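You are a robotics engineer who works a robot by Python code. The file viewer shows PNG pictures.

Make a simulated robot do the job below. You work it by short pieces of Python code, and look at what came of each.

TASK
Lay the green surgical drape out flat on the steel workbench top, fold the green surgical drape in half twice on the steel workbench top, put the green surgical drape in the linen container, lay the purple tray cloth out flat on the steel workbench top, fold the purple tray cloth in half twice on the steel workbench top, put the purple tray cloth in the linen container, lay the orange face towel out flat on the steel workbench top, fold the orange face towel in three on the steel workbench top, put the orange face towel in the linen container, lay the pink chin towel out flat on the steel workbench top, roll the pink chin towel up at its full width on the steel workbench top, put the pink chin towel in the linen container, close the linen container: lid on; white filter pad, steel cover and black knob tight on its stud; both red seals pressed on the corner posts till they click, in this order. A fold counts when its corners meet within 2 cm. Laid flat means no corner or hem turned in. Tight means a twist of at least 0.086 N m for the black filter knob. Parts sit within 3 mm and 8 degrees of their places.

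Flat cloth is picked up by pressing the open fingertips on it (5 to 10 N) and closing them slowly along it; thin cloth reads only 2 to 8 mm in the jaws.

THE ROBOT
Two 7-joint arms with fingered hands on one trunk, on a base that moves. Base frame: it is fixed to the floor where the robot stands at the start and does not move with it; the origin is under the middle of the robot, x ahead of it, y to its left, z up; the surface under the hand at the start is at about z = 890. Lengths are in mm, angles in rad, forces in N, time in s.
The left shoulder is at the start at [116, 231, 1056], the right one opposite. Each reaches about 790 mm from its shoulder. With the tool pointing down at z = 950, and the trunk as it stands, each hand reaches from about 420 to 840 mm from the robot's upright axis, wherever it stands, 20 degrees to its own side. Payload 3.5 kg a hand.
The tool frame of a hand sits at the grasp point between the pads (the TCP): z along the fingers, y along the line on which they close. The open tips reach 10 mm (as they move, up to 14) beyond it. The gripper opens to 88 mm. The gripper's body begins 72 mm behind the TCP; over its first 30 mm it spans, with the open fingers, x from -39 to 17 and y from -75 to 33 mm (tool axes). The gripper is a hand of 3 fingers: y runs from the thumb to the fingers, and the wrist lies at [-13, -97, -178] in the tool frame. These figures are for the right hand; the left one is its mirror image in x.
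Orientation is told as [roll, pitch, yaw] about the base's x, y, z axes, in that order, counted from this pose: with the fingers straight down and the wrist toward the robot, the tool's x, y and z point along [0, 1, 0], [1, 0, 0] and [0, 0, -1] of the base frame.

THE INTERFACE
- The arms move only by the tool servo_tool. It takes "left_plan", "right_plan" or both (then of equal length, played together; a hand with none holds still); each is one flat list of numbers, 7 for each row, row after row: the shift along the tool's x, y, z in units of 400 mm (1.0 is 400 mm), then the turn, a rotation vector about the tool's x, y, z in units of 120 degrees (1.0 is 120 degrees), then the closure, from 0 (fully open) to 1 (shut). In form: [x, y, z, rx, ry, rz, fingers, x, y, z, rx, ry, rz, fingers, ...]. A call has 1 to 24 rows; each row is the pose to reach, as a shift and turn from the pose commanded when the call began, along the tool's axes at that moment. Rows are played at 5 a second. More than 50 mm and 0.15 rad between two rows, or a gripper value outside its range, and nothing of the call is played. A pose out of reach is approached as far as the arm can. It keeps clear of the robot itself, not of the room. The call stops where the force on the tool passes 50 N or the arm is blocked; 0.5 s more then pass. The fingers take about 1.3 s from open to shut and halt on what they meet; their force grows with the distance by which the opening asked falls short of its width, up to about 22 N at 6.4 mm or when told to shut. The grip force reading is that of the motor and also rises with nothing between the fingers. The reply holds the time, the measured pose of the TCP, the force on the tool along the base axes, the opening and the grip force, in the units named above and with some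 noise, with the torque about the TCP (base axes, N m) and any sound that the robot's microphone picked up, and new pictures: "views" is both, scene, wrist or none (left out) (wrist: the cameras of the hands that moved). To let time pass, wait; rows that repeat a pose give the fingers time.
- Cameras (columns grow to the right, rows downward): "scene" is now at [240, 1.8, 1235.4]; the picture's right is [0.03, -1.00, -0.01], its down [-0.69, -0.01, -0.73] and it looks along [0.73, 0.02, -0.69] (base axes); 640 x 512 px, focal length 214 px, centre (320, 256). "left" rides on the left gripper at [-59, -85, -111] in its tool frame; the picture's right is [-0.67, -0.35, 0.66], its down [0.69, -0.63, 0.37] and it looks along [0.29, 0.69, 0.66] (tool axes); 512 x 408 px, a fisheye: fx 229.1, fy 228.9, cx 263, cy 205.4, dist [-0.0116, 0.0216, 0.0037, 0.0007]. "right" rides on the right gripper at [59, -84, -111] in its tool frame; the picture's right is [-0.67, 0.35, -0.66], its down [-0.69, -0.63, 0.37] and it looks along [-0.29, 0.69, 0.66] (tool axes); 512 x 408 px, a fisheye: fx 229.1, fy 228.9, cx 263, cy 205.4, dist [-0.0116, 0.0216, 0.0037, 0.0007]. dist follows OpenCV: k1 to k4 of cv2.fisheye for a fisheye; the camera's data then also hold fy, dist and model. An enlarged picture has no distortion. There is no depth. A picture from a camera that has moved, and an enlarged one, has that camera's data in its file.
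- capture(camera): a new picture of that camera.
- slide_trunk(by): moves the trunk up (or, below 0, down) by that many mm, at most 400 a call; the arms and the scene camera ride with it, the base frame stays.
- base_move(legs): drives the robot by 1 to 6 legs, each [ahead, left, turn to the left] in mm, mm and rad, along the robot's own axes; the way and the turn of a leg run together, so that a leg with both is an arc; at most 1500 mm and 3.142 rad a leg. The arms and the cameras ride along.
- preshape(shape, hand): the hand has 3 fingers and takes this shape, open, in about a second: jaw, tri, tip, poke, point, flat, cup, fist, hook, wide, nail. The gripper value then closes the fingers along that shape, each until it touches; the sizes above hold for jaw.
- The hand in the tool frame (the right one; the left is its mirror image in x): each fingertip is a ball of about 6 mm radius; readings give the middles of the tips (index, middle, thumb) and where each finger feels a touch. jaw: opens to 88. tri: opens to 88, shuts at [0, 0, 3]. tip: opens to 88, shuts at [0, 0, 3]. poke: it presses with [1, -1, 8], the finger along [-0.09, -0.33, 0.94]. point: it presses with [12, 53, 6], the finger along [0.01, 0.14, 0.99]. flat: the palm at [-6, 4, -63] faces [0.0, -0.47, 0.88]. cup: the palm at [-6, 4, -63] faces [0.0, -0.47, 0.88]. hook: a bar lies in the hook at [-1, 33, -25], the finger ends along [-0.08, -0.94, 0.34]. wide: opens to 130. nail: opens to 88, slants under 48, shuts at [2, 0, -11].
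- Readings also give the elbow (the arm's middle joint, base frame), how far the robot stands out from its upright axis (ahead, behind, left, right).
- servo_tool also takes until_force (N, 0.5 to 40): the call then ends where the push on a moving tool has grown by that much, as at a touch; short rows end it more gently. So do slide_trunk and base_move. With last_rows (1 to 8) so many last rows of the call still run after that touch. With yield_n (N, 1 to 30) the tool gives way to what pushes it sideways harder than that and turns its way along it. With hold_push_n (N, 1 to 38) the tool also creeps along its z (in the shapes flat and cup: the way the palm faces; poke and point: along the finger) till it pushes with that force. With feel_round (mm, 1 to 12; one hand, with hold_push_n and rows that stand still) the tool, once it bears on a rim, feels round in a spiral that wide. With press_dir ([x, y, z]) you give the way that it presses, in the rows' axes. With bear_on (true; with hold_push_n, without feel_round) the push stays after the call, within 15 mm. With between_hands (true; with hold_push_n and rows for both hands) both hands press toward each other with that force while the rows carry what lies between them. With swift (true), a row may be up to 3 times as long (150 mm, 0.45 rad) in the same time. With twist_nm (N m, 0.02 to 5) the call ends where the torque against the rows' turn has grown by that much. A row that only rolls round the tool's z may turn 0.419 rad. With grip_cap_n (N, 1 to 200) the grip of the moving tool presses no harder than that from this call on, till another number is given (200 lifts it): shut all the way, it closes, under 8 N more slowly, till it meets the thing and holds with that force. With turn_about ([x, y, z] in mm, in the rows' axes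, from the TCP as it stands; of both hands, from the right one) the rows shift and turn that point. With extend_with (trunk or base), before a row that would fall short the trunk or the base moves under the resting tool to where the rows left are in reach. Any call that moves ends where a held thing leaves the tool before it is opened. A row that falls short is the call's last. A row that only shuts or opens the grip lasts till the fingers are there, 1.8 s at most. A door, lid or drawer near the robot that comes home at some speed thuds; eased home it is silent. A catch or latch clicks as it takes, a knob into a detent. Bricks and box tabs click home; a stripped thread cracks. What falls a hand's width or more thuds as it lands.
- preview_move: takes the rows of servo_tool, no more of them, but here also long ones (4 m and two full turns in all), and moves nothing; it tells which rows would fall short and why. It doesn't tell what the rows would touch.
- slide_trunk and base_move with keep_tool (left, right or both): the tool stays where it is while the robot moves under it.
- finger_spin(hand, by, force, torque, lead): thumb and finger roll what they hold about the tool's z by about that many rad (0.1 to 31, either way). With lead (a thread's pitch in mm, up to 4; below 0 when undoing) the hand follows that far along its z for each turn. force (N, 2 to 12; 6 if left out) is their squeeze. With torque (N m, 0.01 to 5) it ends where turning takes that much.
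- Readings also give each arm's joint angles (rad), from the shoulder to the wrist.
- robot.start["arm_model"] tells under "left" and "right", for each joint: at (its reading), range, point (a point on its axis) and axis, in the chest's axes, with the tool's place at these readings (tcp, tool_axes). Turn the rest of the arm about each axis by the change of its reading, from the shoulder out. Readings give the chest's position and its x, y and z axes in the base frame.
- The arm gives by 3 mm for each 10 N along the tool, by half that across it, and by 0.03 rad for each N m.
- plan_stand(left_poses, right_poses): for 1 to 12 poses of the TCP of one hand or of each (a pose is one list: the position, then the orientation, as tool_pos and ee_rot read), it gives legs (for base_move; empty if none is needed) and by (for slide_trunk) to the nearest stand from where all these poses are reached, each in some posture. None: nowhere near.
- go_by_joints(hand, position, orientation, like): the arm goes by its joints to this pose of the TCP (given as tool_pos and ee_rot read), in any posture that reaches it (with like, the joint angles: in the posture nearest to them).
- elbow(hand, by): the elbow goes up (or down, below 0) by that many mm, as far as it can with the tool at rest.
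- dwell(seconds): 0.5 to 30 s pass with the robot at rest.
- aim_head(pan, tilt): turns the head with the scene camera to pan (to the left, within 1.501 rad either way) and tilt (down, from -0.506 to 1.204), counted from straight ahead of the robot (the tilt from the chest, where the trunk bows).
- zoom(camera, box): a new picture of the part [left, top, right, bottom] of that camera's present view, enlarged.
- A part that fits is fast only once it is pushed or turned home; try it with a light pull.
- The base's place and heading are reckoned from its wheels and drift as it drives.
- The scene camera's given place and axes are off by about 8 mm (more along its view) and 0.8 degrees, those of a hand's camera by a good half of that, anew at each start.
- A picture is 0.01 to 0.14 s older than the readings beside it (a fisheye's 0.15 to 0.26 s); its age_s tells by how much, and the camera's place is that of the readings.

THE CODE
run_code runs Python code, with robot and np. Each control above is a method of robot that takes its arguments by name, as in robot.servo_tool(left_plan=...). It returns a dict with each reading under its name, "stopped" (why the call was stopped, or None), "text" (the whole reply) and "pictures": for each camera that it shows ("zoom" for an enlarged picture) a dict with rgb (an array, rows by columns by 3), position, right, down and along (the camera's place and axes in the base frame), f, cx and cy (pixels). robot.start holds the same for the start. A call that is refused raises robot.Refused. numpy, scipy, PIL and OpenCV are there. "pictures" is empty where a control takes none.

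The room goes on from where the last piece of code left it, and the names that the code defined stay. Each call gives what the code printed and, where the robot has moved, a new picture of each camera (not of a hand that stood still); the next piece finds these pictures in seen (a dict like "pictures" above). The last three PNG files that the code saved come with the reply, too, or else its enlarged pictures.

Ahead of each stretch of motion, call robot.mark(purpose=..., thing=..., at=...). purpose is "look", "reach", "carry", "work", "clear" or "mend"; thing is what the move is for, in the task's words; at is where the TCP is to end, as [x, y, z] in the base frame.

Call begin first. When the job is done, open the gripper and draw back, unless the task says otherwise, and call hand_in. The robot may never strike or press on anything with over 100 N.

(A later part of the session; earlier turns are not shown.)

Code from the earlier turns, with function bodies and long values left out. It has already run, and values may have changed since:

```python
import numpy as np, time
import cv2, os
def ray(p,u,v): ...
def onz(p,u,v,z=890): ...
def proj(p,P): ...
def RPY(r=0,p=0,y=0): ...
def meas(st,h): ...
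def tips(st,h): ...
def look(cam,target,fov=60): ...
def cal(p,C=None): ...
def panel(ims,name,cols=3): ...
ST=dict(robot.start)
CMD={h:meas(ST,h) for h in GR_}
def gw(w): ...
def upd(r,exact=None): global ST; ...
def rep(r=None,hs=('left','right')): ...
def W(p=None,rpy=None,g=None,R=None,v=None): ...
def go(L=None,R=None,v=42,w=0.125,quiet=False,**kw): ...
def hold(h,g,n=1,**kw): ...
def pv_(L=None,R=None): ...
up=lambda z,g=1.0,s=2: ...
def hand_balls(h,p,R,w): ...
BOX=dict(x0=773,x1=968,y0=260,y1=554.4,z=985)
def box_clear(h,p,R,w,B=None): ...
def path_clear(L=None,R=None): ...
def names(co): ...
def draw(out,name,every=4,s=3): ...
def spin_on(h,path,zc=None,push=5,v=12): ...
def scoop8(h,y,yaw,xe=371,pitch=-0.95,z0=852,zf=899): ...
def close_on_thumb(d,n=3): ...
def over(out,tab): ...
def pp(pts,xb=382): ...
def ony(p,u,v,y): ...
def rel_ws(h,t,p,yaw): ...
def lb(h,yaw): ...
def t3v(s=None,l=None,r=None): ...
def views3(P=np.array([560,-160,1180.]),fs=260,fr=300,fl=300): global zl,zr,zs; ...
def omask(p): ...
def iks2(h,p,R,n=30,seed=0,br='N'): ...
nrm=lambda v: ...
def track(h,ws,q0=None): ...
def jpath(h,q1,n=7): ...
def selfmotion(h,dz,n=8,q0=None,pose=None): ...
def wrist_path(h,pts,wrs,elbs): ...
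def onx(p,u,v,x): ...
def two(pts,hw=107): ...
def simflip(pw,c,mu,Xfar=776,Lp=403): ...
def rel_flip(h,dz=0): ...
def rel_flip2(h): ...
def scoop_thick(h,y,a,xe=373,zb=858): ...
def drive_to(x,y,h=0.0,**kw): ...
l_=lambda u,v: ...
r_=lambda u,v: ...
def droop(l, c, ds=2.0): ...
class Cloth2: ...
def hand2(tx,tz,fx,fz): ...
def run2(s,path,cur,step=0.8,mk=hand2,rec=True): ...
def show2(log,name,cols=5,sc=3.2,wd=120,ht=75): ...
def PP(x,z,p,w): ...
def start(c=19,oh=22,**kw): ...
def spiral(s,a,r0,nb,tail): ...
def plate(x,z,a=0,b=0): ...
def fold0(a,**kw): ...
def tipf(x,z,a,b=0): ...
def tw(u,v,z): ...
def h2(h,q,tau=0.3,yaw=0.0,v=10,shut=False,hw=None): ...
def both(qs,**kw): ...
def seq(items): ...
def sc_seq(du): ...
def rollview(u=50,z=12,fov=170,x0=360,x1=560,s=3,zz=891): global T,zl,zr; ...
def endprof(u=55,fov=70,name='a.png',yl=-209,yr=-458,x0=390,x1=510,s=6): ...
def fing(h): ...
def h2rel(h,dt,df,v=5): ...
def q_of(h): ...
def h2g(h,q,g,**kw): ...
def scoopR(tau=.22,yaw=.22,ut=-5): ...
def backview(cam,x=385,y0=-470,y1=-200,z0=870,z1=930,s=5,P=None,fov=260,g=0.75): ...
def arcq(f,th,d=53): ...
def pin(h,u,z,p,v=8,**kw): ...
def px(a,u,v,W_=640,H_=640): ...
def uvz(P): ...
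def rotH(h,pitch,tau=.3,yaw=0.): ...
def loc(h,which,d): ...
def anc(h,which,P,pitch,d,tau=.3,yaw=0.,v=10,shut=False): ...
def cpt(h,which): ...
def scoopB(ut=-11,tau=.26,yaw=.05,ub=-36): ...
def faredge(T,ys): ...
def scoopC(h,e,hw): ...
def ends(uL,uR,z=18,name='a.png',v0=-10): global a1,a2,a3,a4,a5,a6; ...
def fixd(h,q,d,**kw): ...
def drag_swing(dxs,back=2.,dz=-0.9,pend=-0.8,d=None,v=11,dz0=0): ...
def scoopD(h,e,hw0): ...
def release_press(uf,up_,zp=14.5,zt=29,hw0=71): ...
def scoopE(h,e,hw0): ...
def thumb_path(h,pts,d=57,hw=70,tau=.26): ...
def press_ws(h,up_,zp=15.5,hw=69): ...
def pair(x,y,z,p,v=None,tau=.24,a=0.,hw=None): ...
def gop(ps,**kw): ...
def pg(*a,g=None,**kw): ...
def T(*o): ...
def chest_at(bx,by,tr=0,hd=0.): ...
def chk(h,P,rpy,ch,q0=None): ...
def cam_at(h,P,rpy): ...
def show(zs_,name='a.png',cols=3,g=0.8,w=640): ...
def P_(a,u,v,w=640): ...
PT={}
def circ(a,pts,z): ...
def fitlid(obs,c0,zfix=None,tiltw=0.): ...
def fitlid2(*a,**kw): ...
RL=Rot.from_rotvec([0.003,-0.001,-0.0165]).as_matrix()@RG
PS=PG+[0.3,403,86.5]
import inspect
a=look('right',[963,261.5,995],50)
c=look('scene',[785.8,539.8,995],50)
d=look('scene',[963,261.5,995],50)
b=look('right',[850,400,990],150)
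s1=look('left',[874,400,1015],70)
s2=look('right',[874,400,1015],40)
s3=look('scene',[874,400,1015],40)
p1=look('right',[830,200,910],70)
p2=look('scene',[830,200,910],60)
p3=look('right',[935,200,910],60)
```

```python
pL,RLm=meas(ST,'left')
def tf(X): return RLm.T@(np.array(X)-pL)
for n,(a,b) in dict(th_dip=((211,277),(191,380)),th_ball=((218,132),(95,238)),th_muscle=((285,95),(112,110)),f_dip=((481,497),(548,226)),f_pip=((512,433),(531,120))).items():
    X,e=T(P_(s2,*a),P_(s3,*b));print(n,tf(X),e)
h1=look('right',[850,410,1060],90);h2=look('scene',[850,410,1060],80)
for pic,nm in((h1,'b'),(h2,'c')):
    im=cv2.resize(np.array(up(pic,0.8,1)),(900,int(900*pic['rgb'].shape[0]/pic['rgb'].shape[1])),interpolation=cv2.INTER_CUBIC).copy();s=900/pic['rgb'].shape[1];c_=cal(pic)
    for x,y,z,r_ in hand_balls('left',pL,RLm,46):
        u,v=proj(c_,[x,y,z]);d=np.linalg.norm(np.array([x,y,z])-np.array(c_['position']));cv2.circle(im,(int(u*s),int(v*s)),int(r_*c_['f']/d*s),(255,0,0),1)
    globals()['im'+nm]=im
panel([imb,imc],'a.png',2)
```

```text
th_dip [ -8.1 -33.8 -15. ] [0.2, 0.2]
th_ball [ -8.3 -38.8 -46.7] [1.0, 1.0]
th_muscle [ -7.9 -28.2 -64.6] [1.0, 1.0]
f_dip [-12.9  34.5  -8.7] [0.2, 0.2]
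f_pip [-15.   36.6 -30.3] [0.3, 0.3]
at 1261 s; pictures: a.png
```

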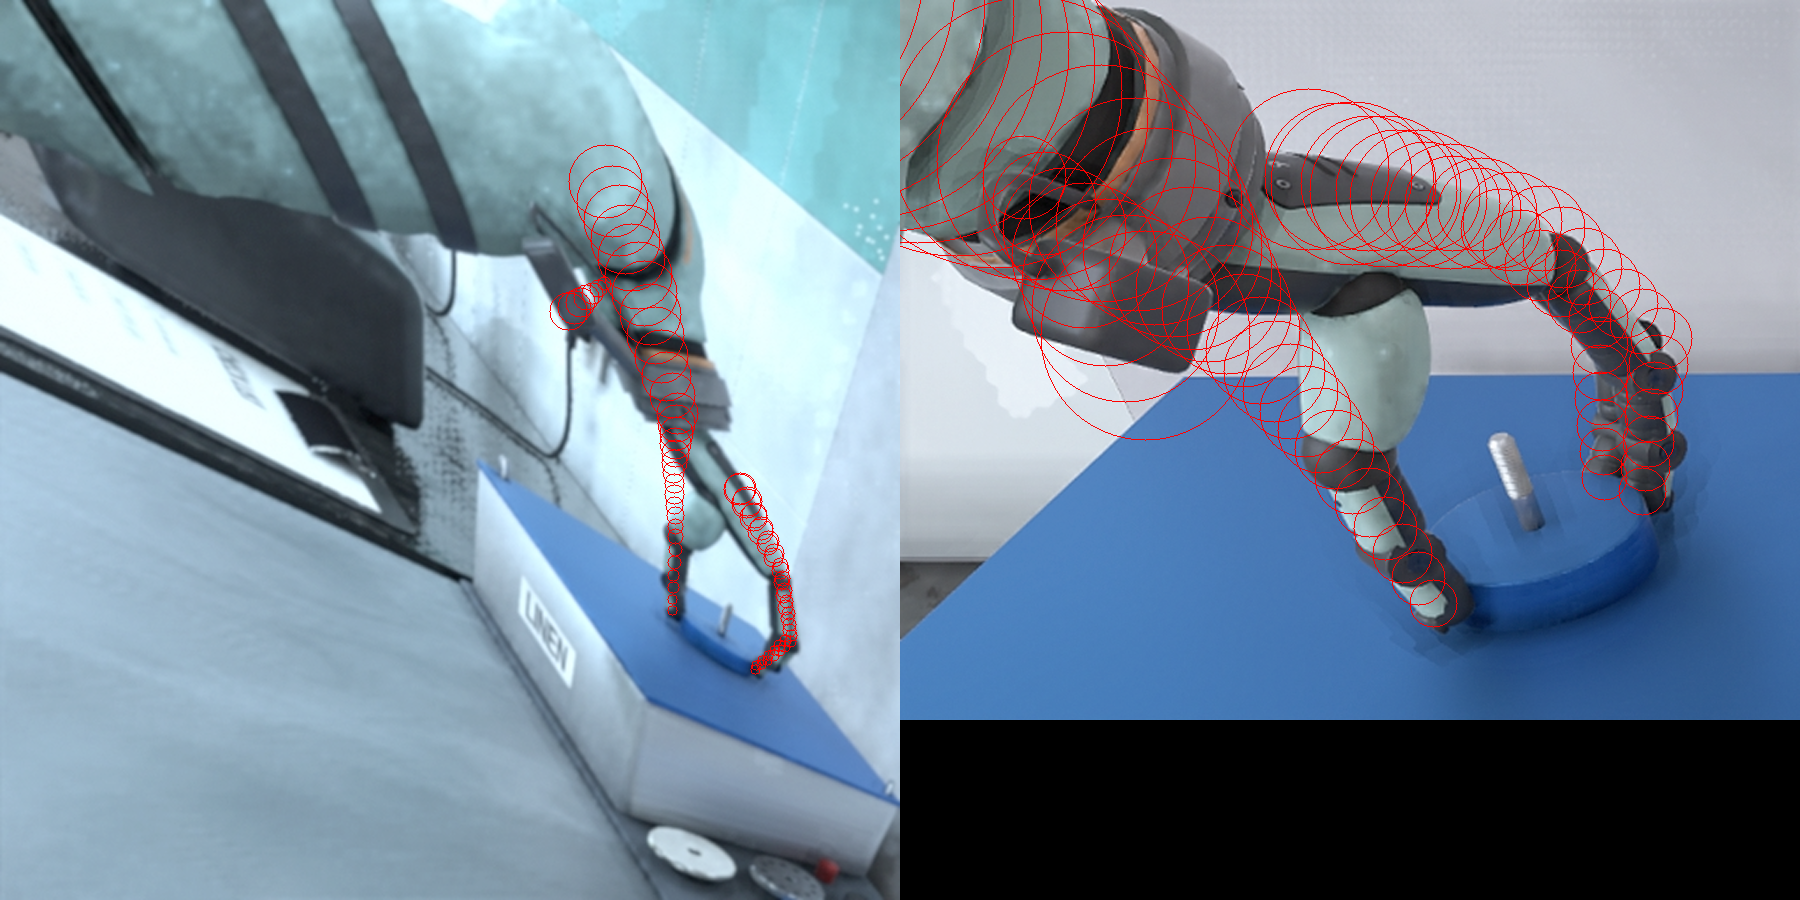

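```python
STUD=np.array([874.3,399.6]);PAD=np.array([799.5,203.1,912.1])
yaw=-0.92;Rp=RPY(0,0,yaw)
off=lambda R_:R_@np.array([1.0,0,0])
pp=PAD-off(Rp);pp[2]=914
p0=CMD['left'][0].copy()
ws=[W(p0+[0,0,30],g=gw(66)),W([850,335,1048],rpy=(0,0,-0.6)),W([pp[0]+2,pp[1]+6,1025],R=Rp,g=gw(63)),W([pp[0],pp[1],990],R=Rp),W([pp[0],pp[1],938],R=Rp,v=25)]
print(pv_(L=ws));tr=track('left',ws);print(tr[-1],min(t[2][2] for t in tr),max(t[1] for t in tr))
robot.mark(purpose='clear',thing='lid',at=(p0+[0,0,30]).round().tolist())
r=hold('left',gw(66),3)
print(ST['left_fingertips'])
a=look('scene',[874,400,1000],90);b=look('right',[874,400,1000],90);show([a,b],'a.png',2,w=700)
```

```text
(True, 15, 'every row is in reach')
([1.19, 0.79, -0.65, 1.47, 1.75, -1.49, 0.24], np.float64(0.0), [527.0, 450.0, 1037.0]) 1037.0 0.0
left joints allow a turn about the tool's z of: [0.524, -2.094] | stops so far: 2
left [874.1, 400.5, 998.8] [0.006, 0.005, -0.465] F [-0.3, -0.3, -0.1] w 66.6 gf 0.1 elb [538.0, 436.0, 1045.0] q [1.21, 0.69, 0.02, 1.06, 1.44, -1.9, 0.22] 
[[-5.1, 38.7, 3.5], [8.4, 39.1, 3.2], [0.2, -39.6, 1.9]]
at 1262 s; pictures: scene, left, a.png
```

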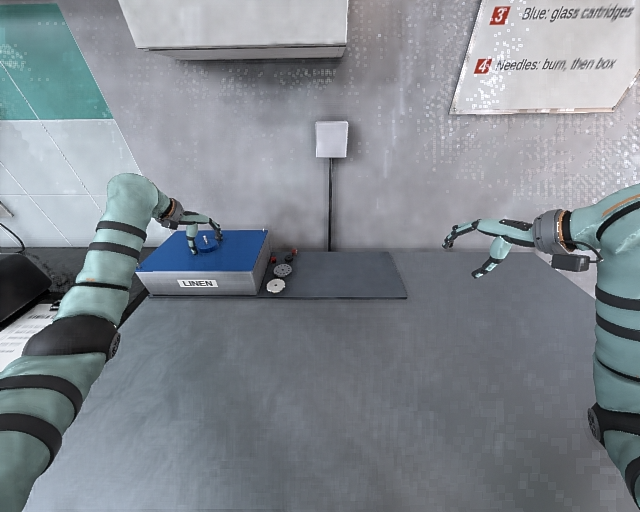

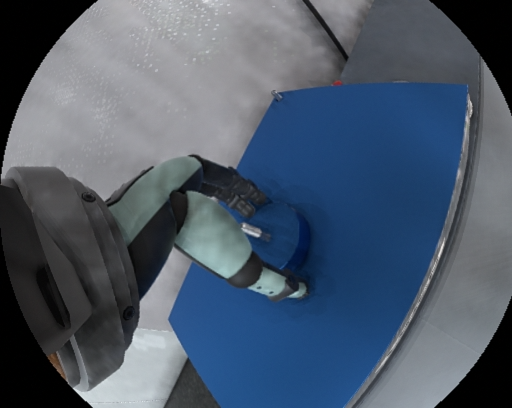

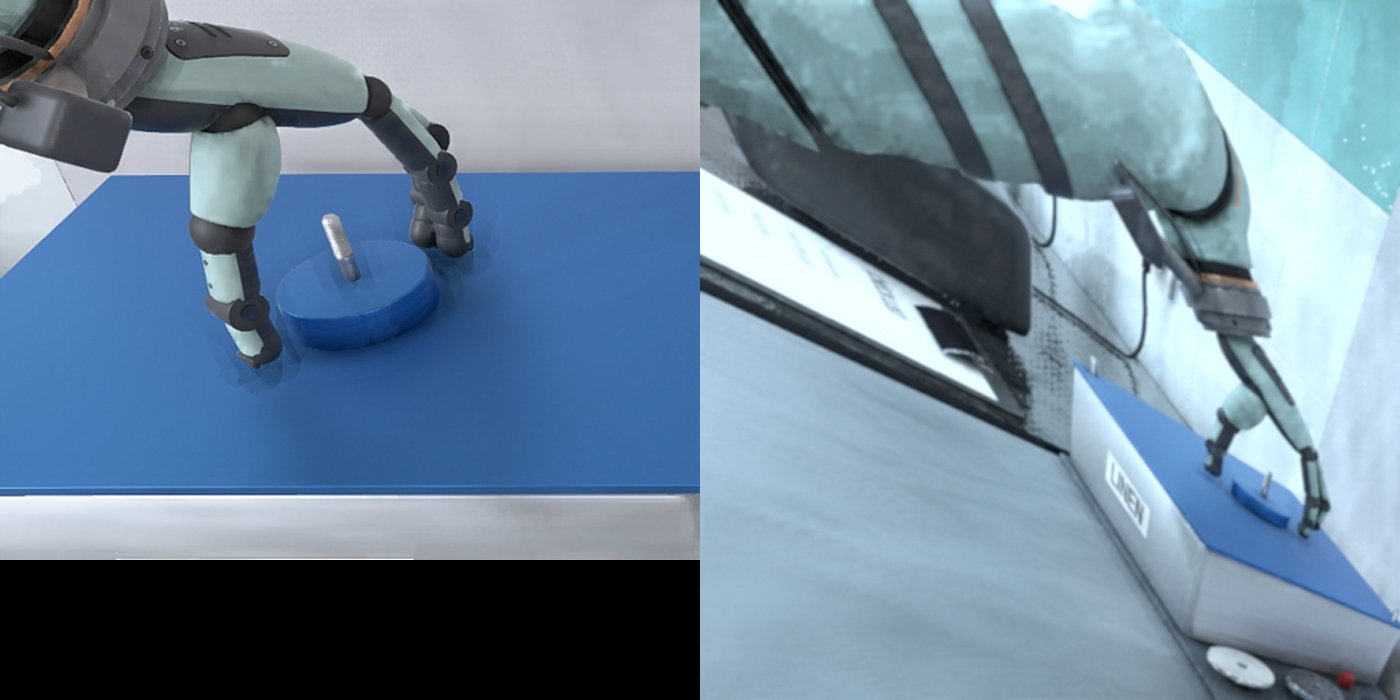

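```python
robot.mark(purpose='reach',thing='white filter pad',at=pp.round().tolist())
r=go(L=ws,v=36)
a1=look('left',PAD,130);a2=look('scene',PAD+[10,0,15],60);a3=look('right',PAD+[10,0,15],60)
show([a1,a2,a3],'a.png',3);print(tips(ST,'left'))
```

```text
left joints allow a turn about the tool's z of: [1.222, -2.443] | stops so far: 2
left [798.0, 201.3, 937.6] [-0.005, -0.003, -0.919] F [1.1, 0.8, 0.9] w 63.3 gf 0.0 elb [523.0, 375.0, 961.0] q [1.03, 0.42, -0.12, 1.49, 1.56, -2.01, 0.3] 
[[817.2 167.5 934.2]
 [828.6 176.6 934.9]
 [773.3 232.6 935.5]]
at 1266 s; pictures: scene, left, a.png
```

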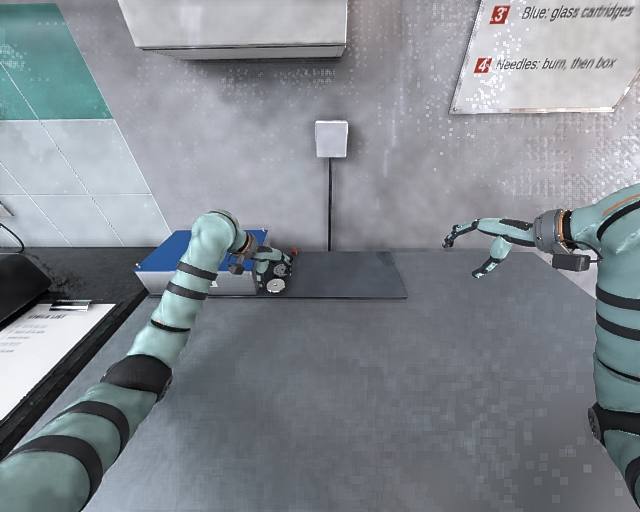

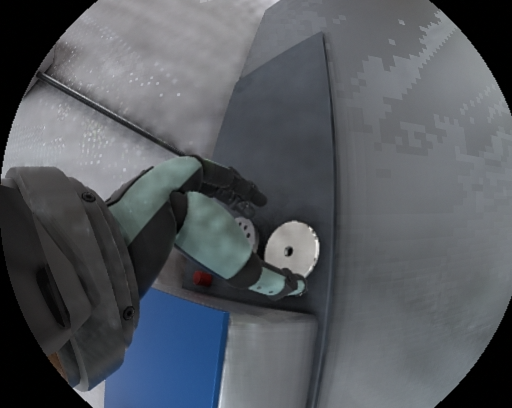

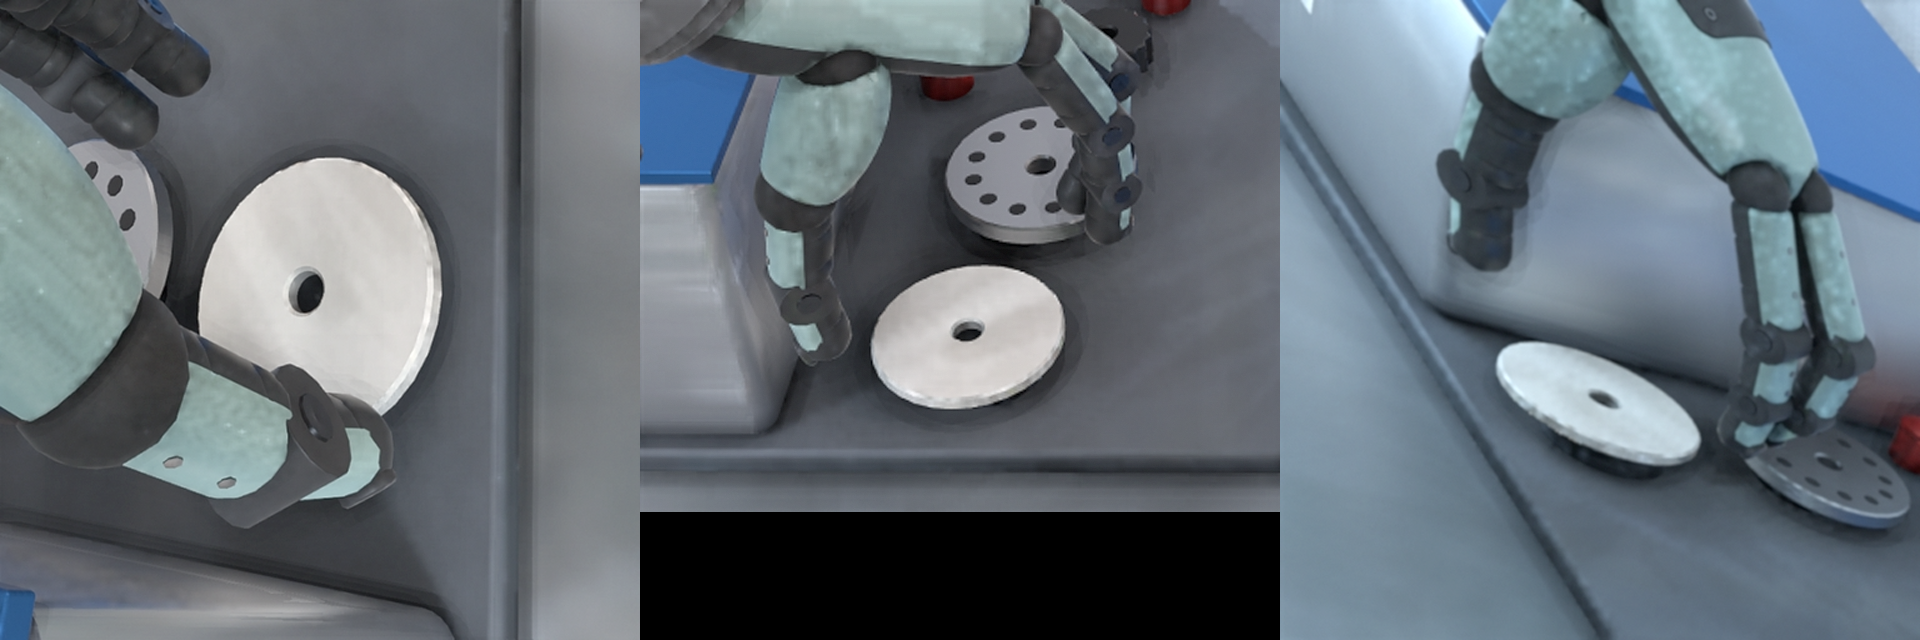

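```python
print(T(P_(a1,306,291),P_(a2,328,331),P_(a3,324,399)),T(P_(a1,306,291),P_(a3,324,399)),T(P_(a1,306,291),P_(a2,328,331)),onz(*P_(a1,306,291),912))
# check tips in all three pictures
ims=[]
for pic in (a1,a2,a3):
    im=cv2.resize(np.array(up(pic,0.8,1)),(640,int(640*pic['rgb'].shape[0]/pic['rgb'].shape[1])),interpolation=cv2.INTER_CUBIC).copy();s=640/pic['rgb'].shape[1];c_=cal(pic)
    for X in tips(ST,'left'):
        u,v=proj(c_,X);d=np.linalg.norm(X-np.array(c_['position']));cv2.circle(im,(int(u*s),int(v*s)),int(6*c_['f']/d*s),(255,0,0),1)
    ims.append(im)
panel(ims,'a.png',3)
def tipshow(pics,h='left',name='a.png',extra=(),w=640,cols=3):
    ims=[]
    for pic in pics:
        im=cv2.resize(np.array(up(pic,0.8,1)),(w,int(w*pic['rgb'].shape[0]/pic['rgb'].shape[1])),interpolation=cv2.INTER_CUBIC).copy();s=w/pic['rgb'].shape[1];c_=cal(pic)
        for X in tips(ST,h):
            u,v=proj(c_,X);d=np.linalg.norm(X-np.array(c_['position']));cv2.circle(im,(int(u*s),int(v*s)),int(6*c_['f']/d*s),(255,0,0),1)
        for X in extra:
            u,v=proj(c_,np.array(X,float));cv2.drawMarker(im,(int(u*s),int(v*s)),(0,255,0),cv2.MARKER_CROSS,10,1)
        ims.append(im)
    panel(ims,name,cols)
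```

```text
(array([800.2, 203.2, 911. ]), [0.4, 0.3, 0.6]) (array([800.2, 203. , 911.1]), [0.5, 0.5]) (array([799.3, 203.3, 911.6]), [0.0, 0.0]) [799.  203.4 912. ]
at 1266 s; pictures: a.png
```

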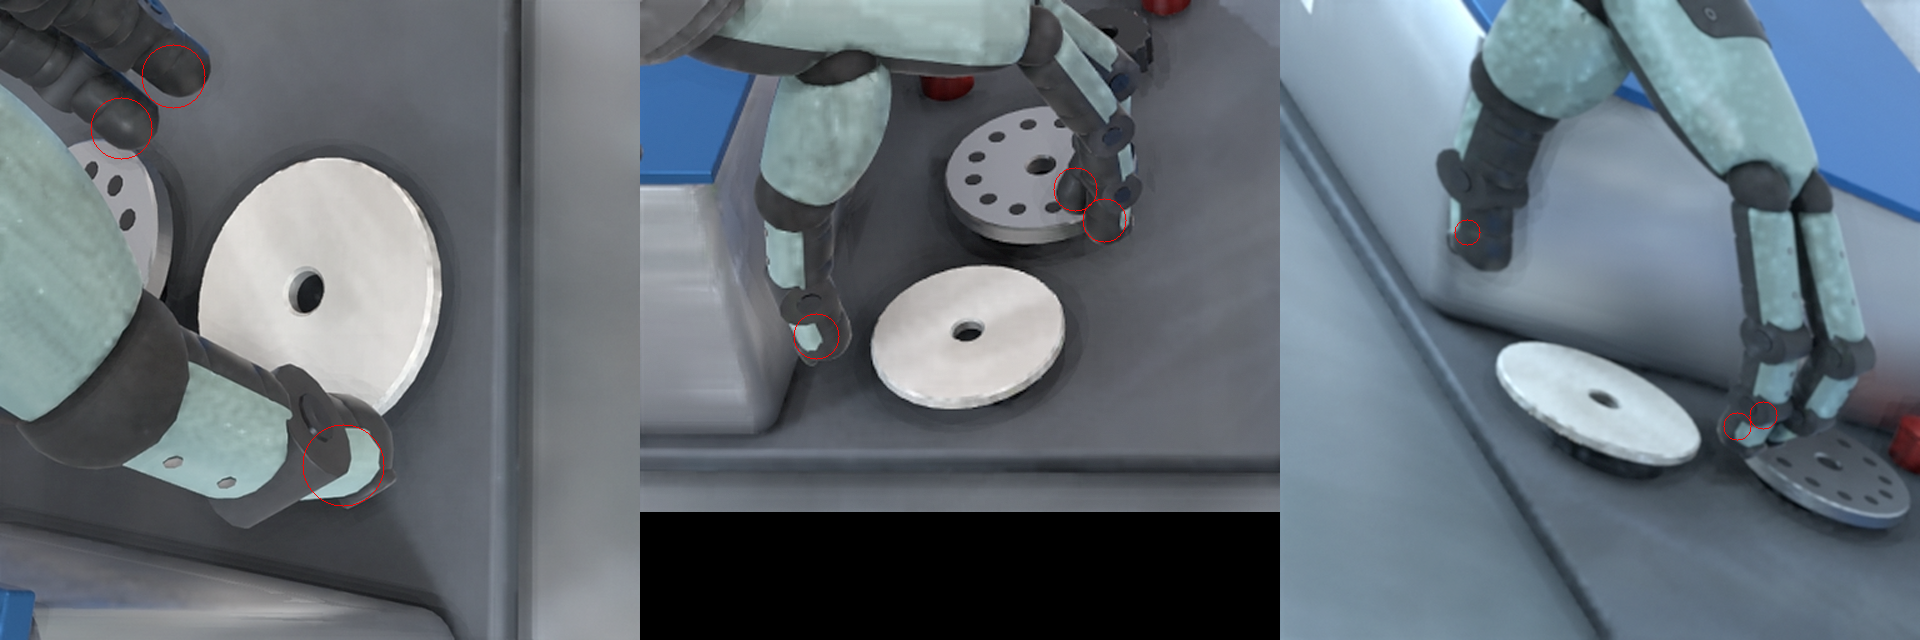

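```python
robot.mark(purpose='reach',thing='white filter pad',at=[799,202,913])
r=upd(robot.elbow(hand='left',by=60));rep(r,['left'])
def aim(h,P,R_=None):
    """commanded point so that the measured TCP ends at P"""
    p,_=meas(ST,h);return np.array(P,float)+(CMD[h][0]-p)
tgt=np.array([799.6,203.2,912.8])-off(Rp)
r=go(L=[W(aim('left',tgt),R=Rp,g=gw(62))],v=8,until_force=3)
a1=look('left',PAD,130);a2=look('scene',PAD+[10,0,5],50);a3=look('right',PAD+[10,0,5],50)
tipshow([a1,a2,a3]);print(tips(ST,'left'))
```

```text
stops so far: 2
left [798.2, 201.4, 938.1] [0.001, -0.001, -0.92] F [-0.5, 0.4, -0.6] w 63.3 gf 0.1 elb [524.0, 445.0, 1021.0] q [1.14, 0.74, -0.54, 1.49, 1.71, -1.59, 0.27] 
left joints allow a turn about the tool's z of: [1.222, -1.92] | stops so far: 2
left [799.1, 201.9, 912.8] [-0.004, 0.001, -0.919] F [-0.1, -0.2, 0.9] w 61.2 gf 0.1 elb [520.0, 440.0, 1007.0] q [1.09, 0.72, -0.54, 1.48, 1.66, -1.54, 0.22] 
[[818.1 169.7 910.5]
 [829.  178.4 909.4]
 [776.  232.3 910.3]]
at 1268 s; pictures: scene, left, a.png
```

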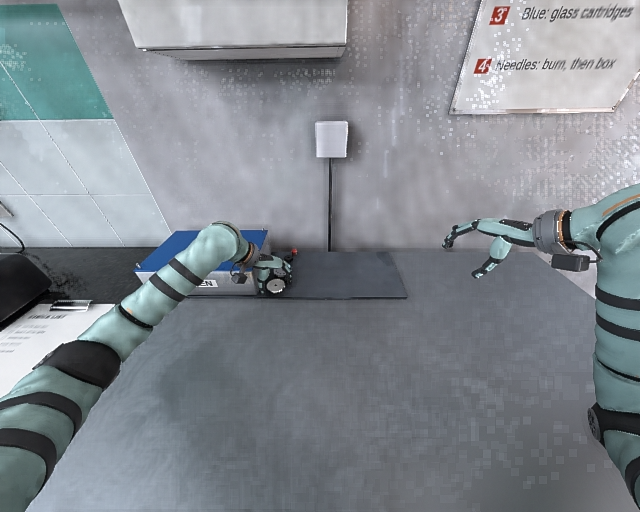

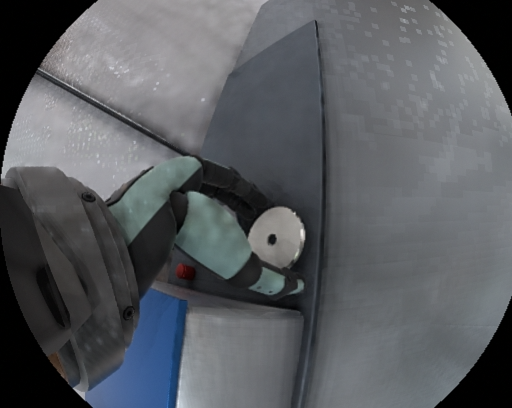

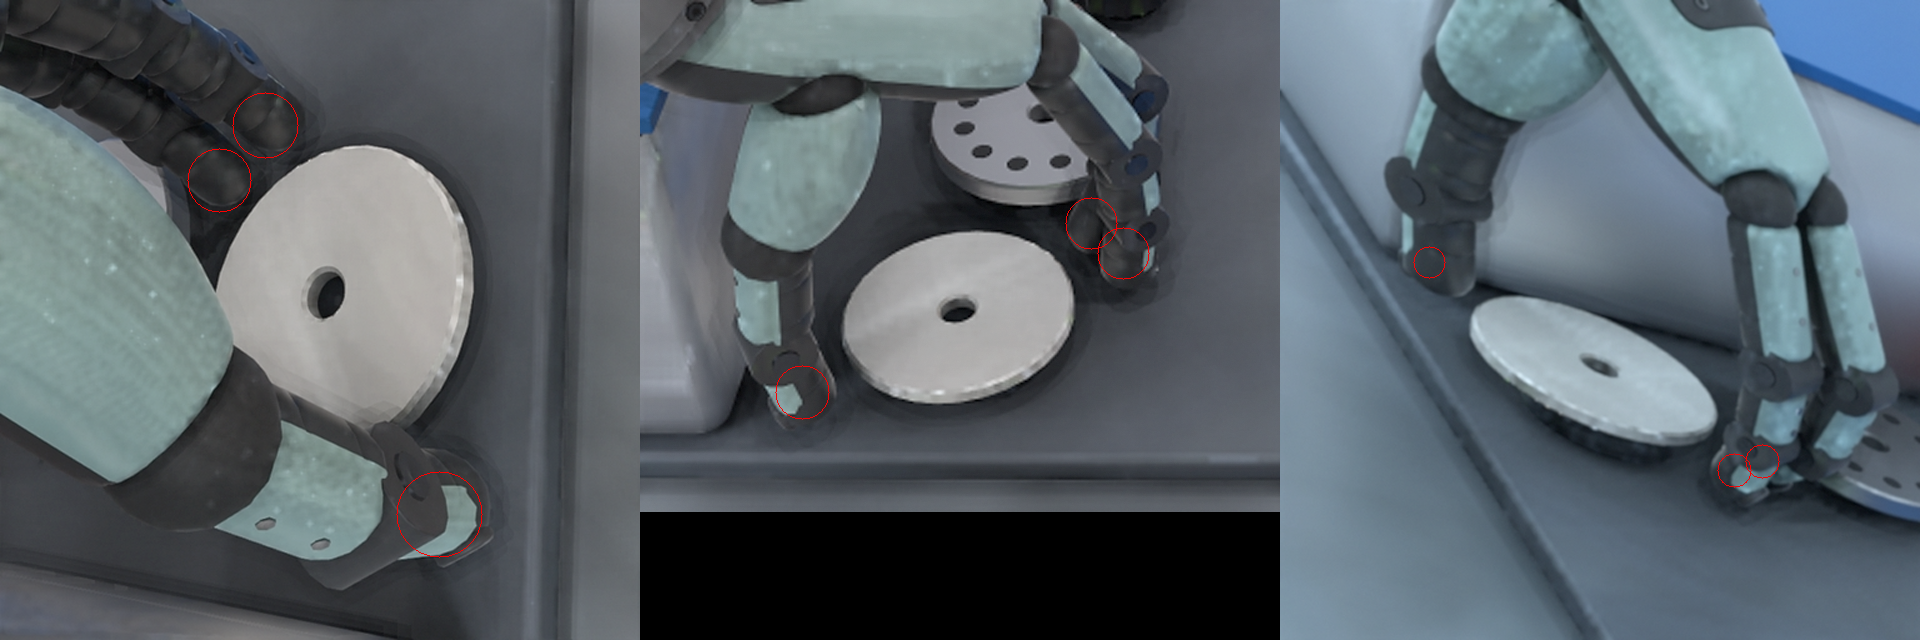

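```python
r=hold('left',1.0,1,grip_cap_n=6)
a1=look('left',PAD,130);a2=look('scene',PAD+[10,0,5],50);a3=look('right',PAD+[10,0,5],50)
tipshow([a1,a2,a3]);print(tips(ST,'left'))
```

```text
left joints allow a turn about the tool's z of: [1.222, -1.92] | stops so far: 2
left [799.2, 201.9, 913.1] [-0.004, -0.001, -0.919] F [0.3, 0.3, -0.2] w 44.1 gf 6.3 elb [520.0, 440.0, 1007.0] q [1.09, 0.72, -0.54, 1.48, 1.66, -1.54, 0.22] {'left_touch': [[-3.7, 23.5, 3.2], [8.1, 24.6, 3.9], [1.1, -24.3, 1.9]]}
[[812.4 176.8 909.9]
 [823.2 185.5 910.4]
 [781.3 224.8 911.3]]
at 1270 s; pictures: scene, left, a.png
```

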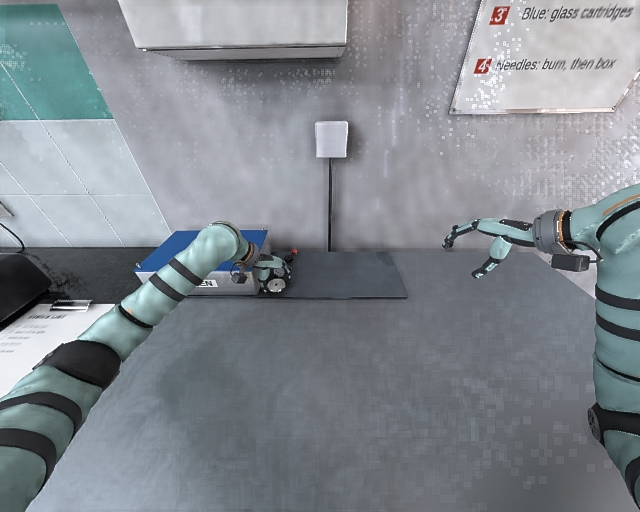

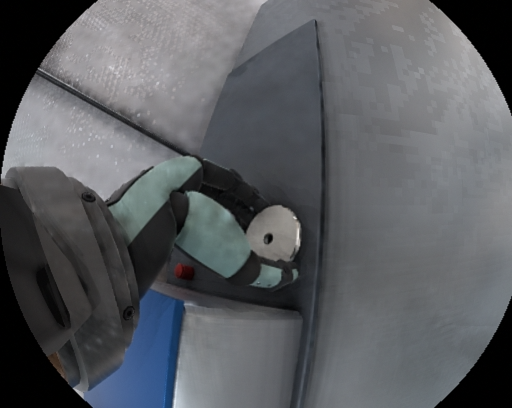

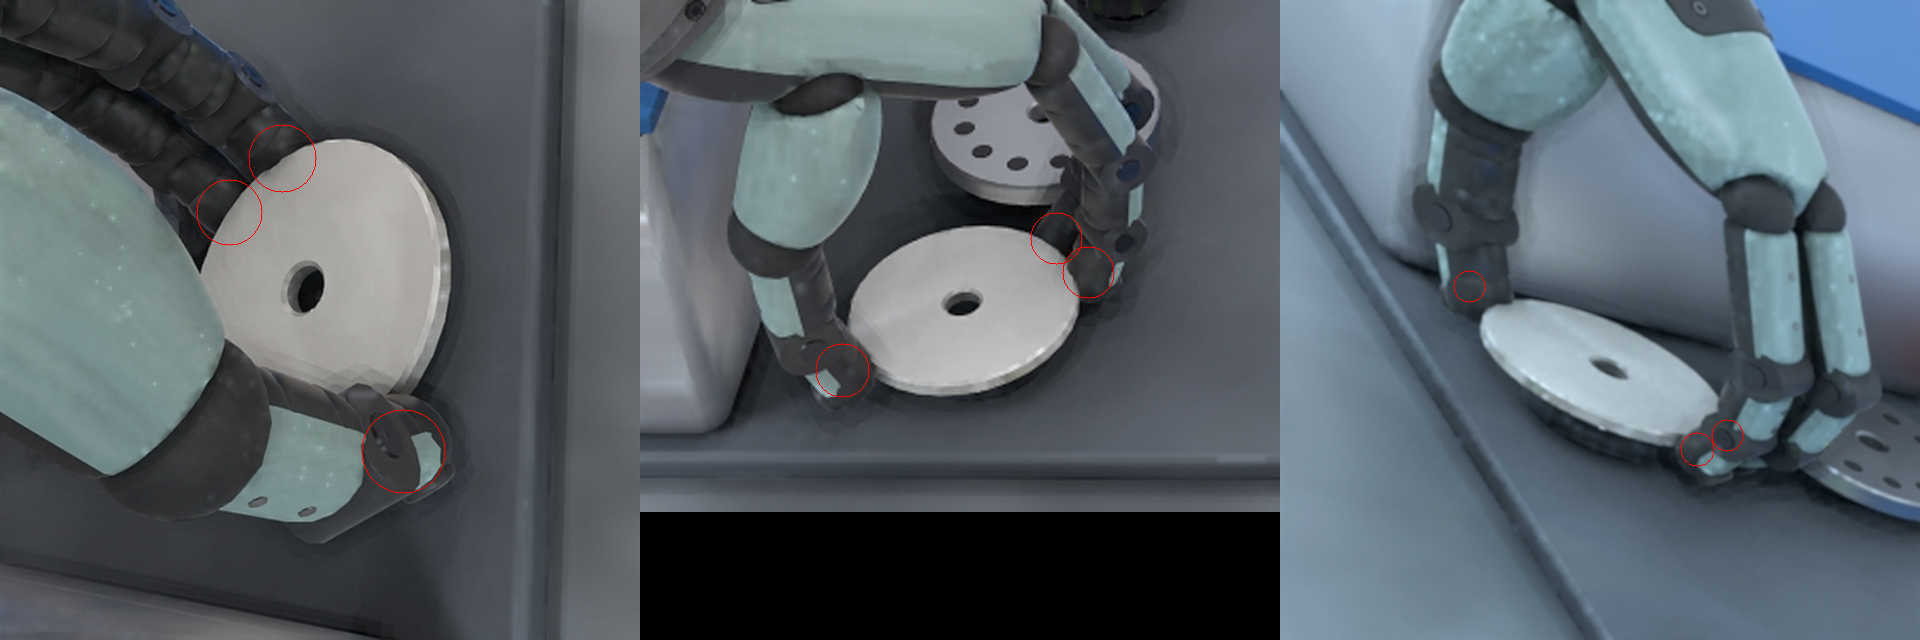

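```python
Rs=RPY(0,0,-0.5)
robot.mark(purpose='carry',thing='white filter pad',at=[873,398,1006])
p0=CMD['left'][0].copy()
ws=[W(p0+[0,0,15],v=12),W(p0+[0,-1,95],v=28),W([825,270,1042],rpy=(0,0,-0.75),v=30),W([*(STUD-off(Rs)[:2]*2),1040],R=Rs,v=28)]
r=go(L=ws,v=30)
S3=np.array([*STUD,1028])
a1=look('left',S3,110);a2=look('scene',S3,36);a3=look('right',S3,36)
show([a1,a2,a3]);print(tips(ST,'left'))
```

```text
left joints allow a turn about the tool's z of: [0.349, -2.094] | stops so far: 2
left [874.7, 400.1, 1038.6] [-0.004, -0.005, -0.498] F [-0.1, -0.3, -0.2] w 42.9 gf 6.2 elb [528.0, 476.0, 1106.0] q [1.36, 0.95, -0.46, 1.0, 1.8, -1.67, 0.2] {'left_touch': [[-3.5, 24.4, 2.6], [9.6, 24.0, 4.0], [0.6, -23.9, 3.3]]}
[[ 896.   384.  1035.7]
 [ 904.2  395.1 1034.6]
 [ 849.1  413.9 1035.3]]
at 1273 s; pictures: scene, left, a.png
```

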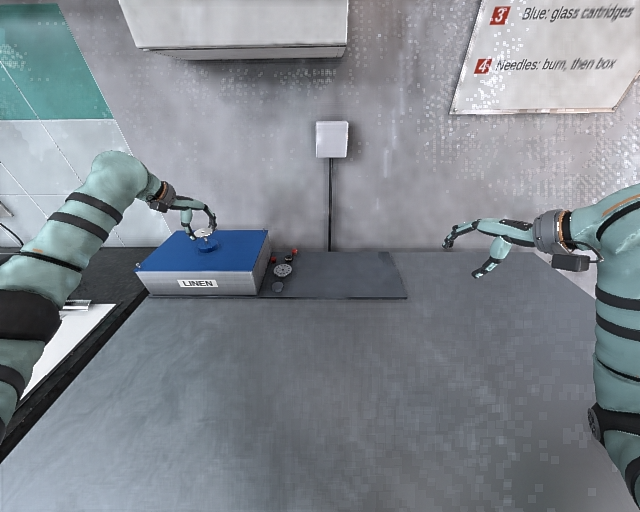

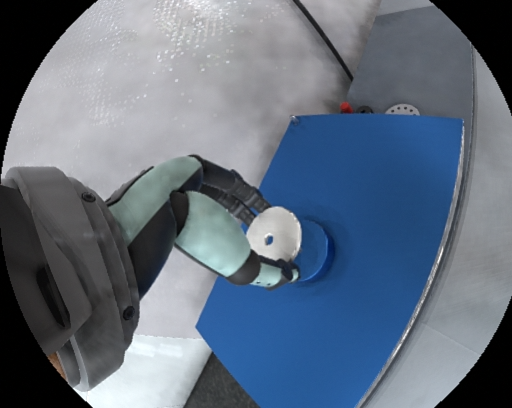

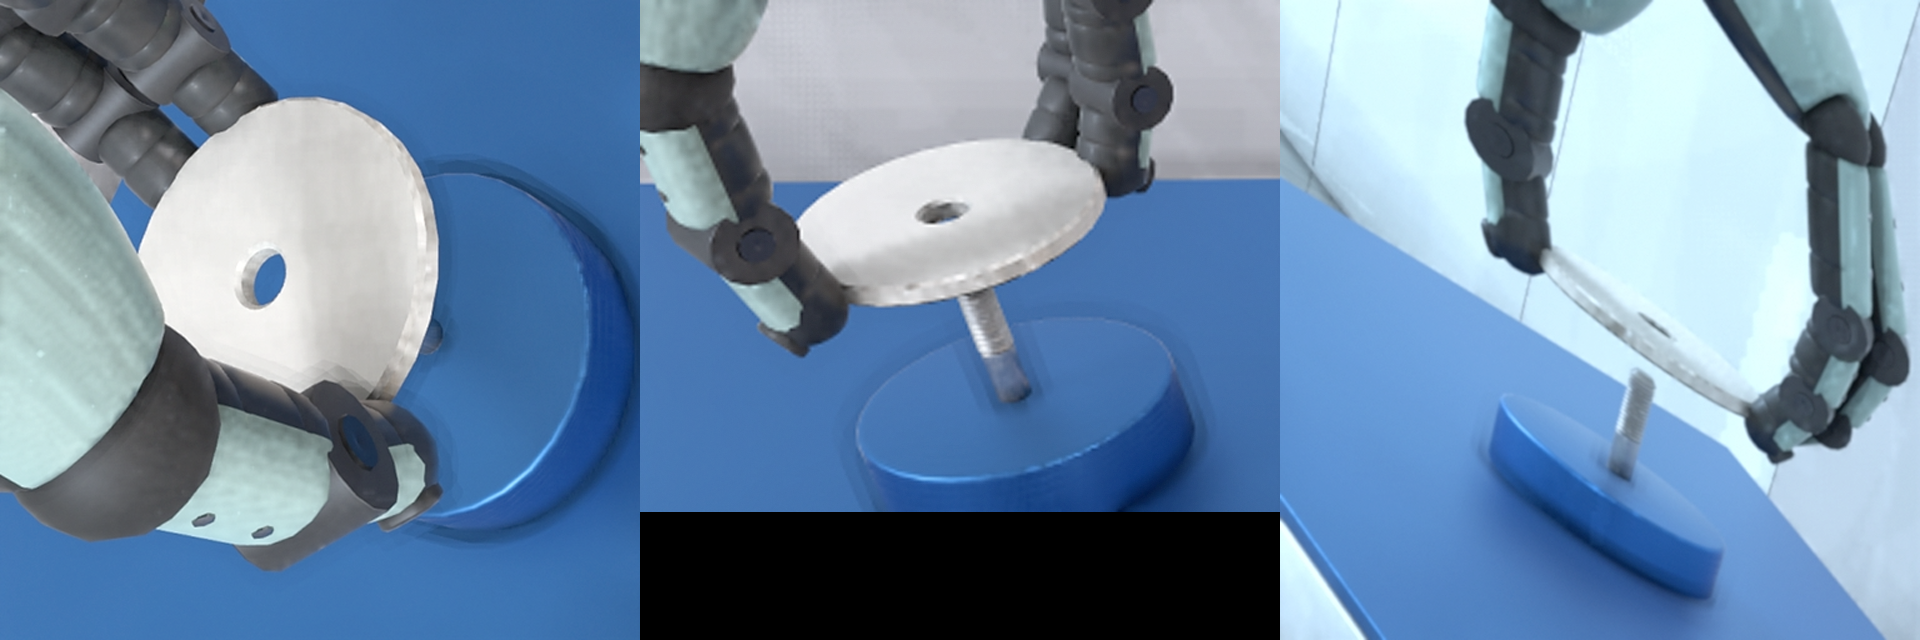

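```python
print('hole',T(P_(a1,260,278),P_(a2,301,212),P_(a3,374,323)),T(P_(a2,301,212),P_(a3,374,323)))
print('base',T(P_(a2,374,392),P_(a3,342,473)),'top(r, y=399.3)',[ (lambda o,d:o+d*(399.3-o[1])/d[1])(*ray(*P_(a3,361,372)))])
print('old top',T(P_(s2,373,327),P_(s3,310,207)),'old base',T(P_(s2,355,419),P_(s3,356,327)))
tipshow([a1,a2,a3],extra=[[873.8,399.1,z] for z in (1027.3,1033,1037)]+[[875.1,399.9,1001.6]])
```

```text
hole (array([ 874.5,  399.7, 1039.1]), [0.4, 0.7, 0.3]) (array([ 874.4,  399.8, 1038.9]), [0.5, 0.5])
base (array([ 876.4,  400.8, 1000.9]), [0.7, 0.7]) top(r, y=399.3) [array([ 874.4,  399.3, 1027.2])]
old top (array([ 873.7,  398.8, 1027.4]), [0.4, 0.4]) old base (array([ 875.7,  400.3, 1001.6]), [0.8, 0.8])
at 1273 s; pictures: a.png
```

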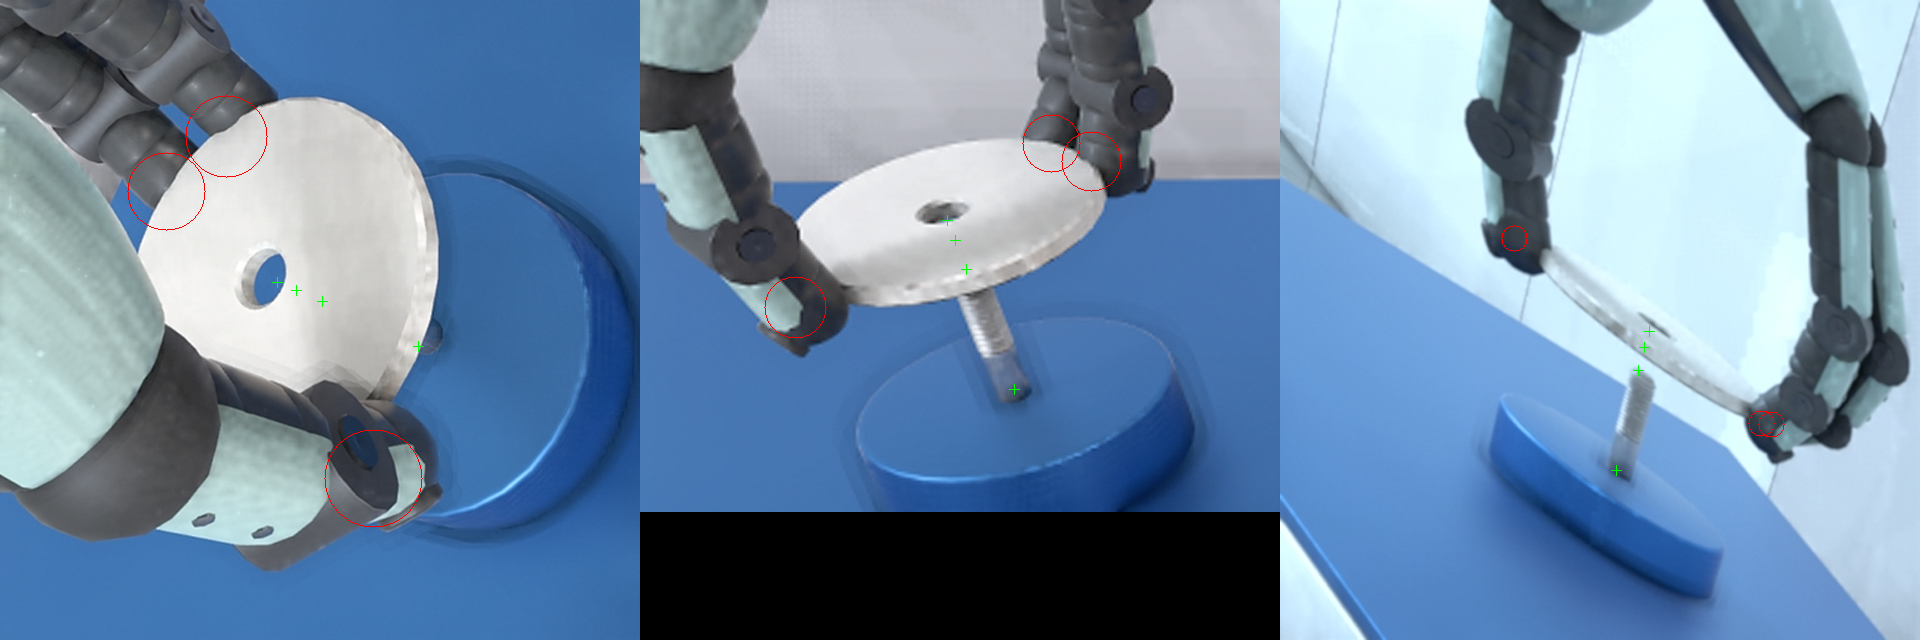

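```python
r=go(L=[W(aim('left',[874.7,399.9,1004.0]),R=Rs)],v=4,until_force=2.5)
S3=np.array([*STUD,1010])
a1=look('left',S3,110);a2=look('scene',S3,36);a3=look('right',S3,36)
show([a1,a2,a3]);print(tips(ST,'left'))
```

```text
left joints allow a turn about the tool's z of: [0.524, -2.094] | stops so far: 2 | stopped in row 10 (left hand): the force on the tool changed by as much as was asked; the commanded pose now lies on the row's line, as far along as the tool got
left [874.3, 398.4, 1007.7] [-0.004, -0.005, -0.498] F [-0.2, 1.2, 0.4] w 42.2 gf 5.7 elb [520.0, 482.0, 1089.0] q [1.29, 0.94, -0.46, 1.03, 1.76, -1.61, 0.18] {'left_touch': [[-4.2, 23.5, 3.3], [9.2, 23.4, 4.4], [0.3, -25.4, 3.8]]}
[[ 895.6  382.3 1004.8]
 [ 902.5  395.1 1005.1]
 [ 848.7  412.2 1004.4]]
at 1276 s; pictures: scene, left, a.png
```

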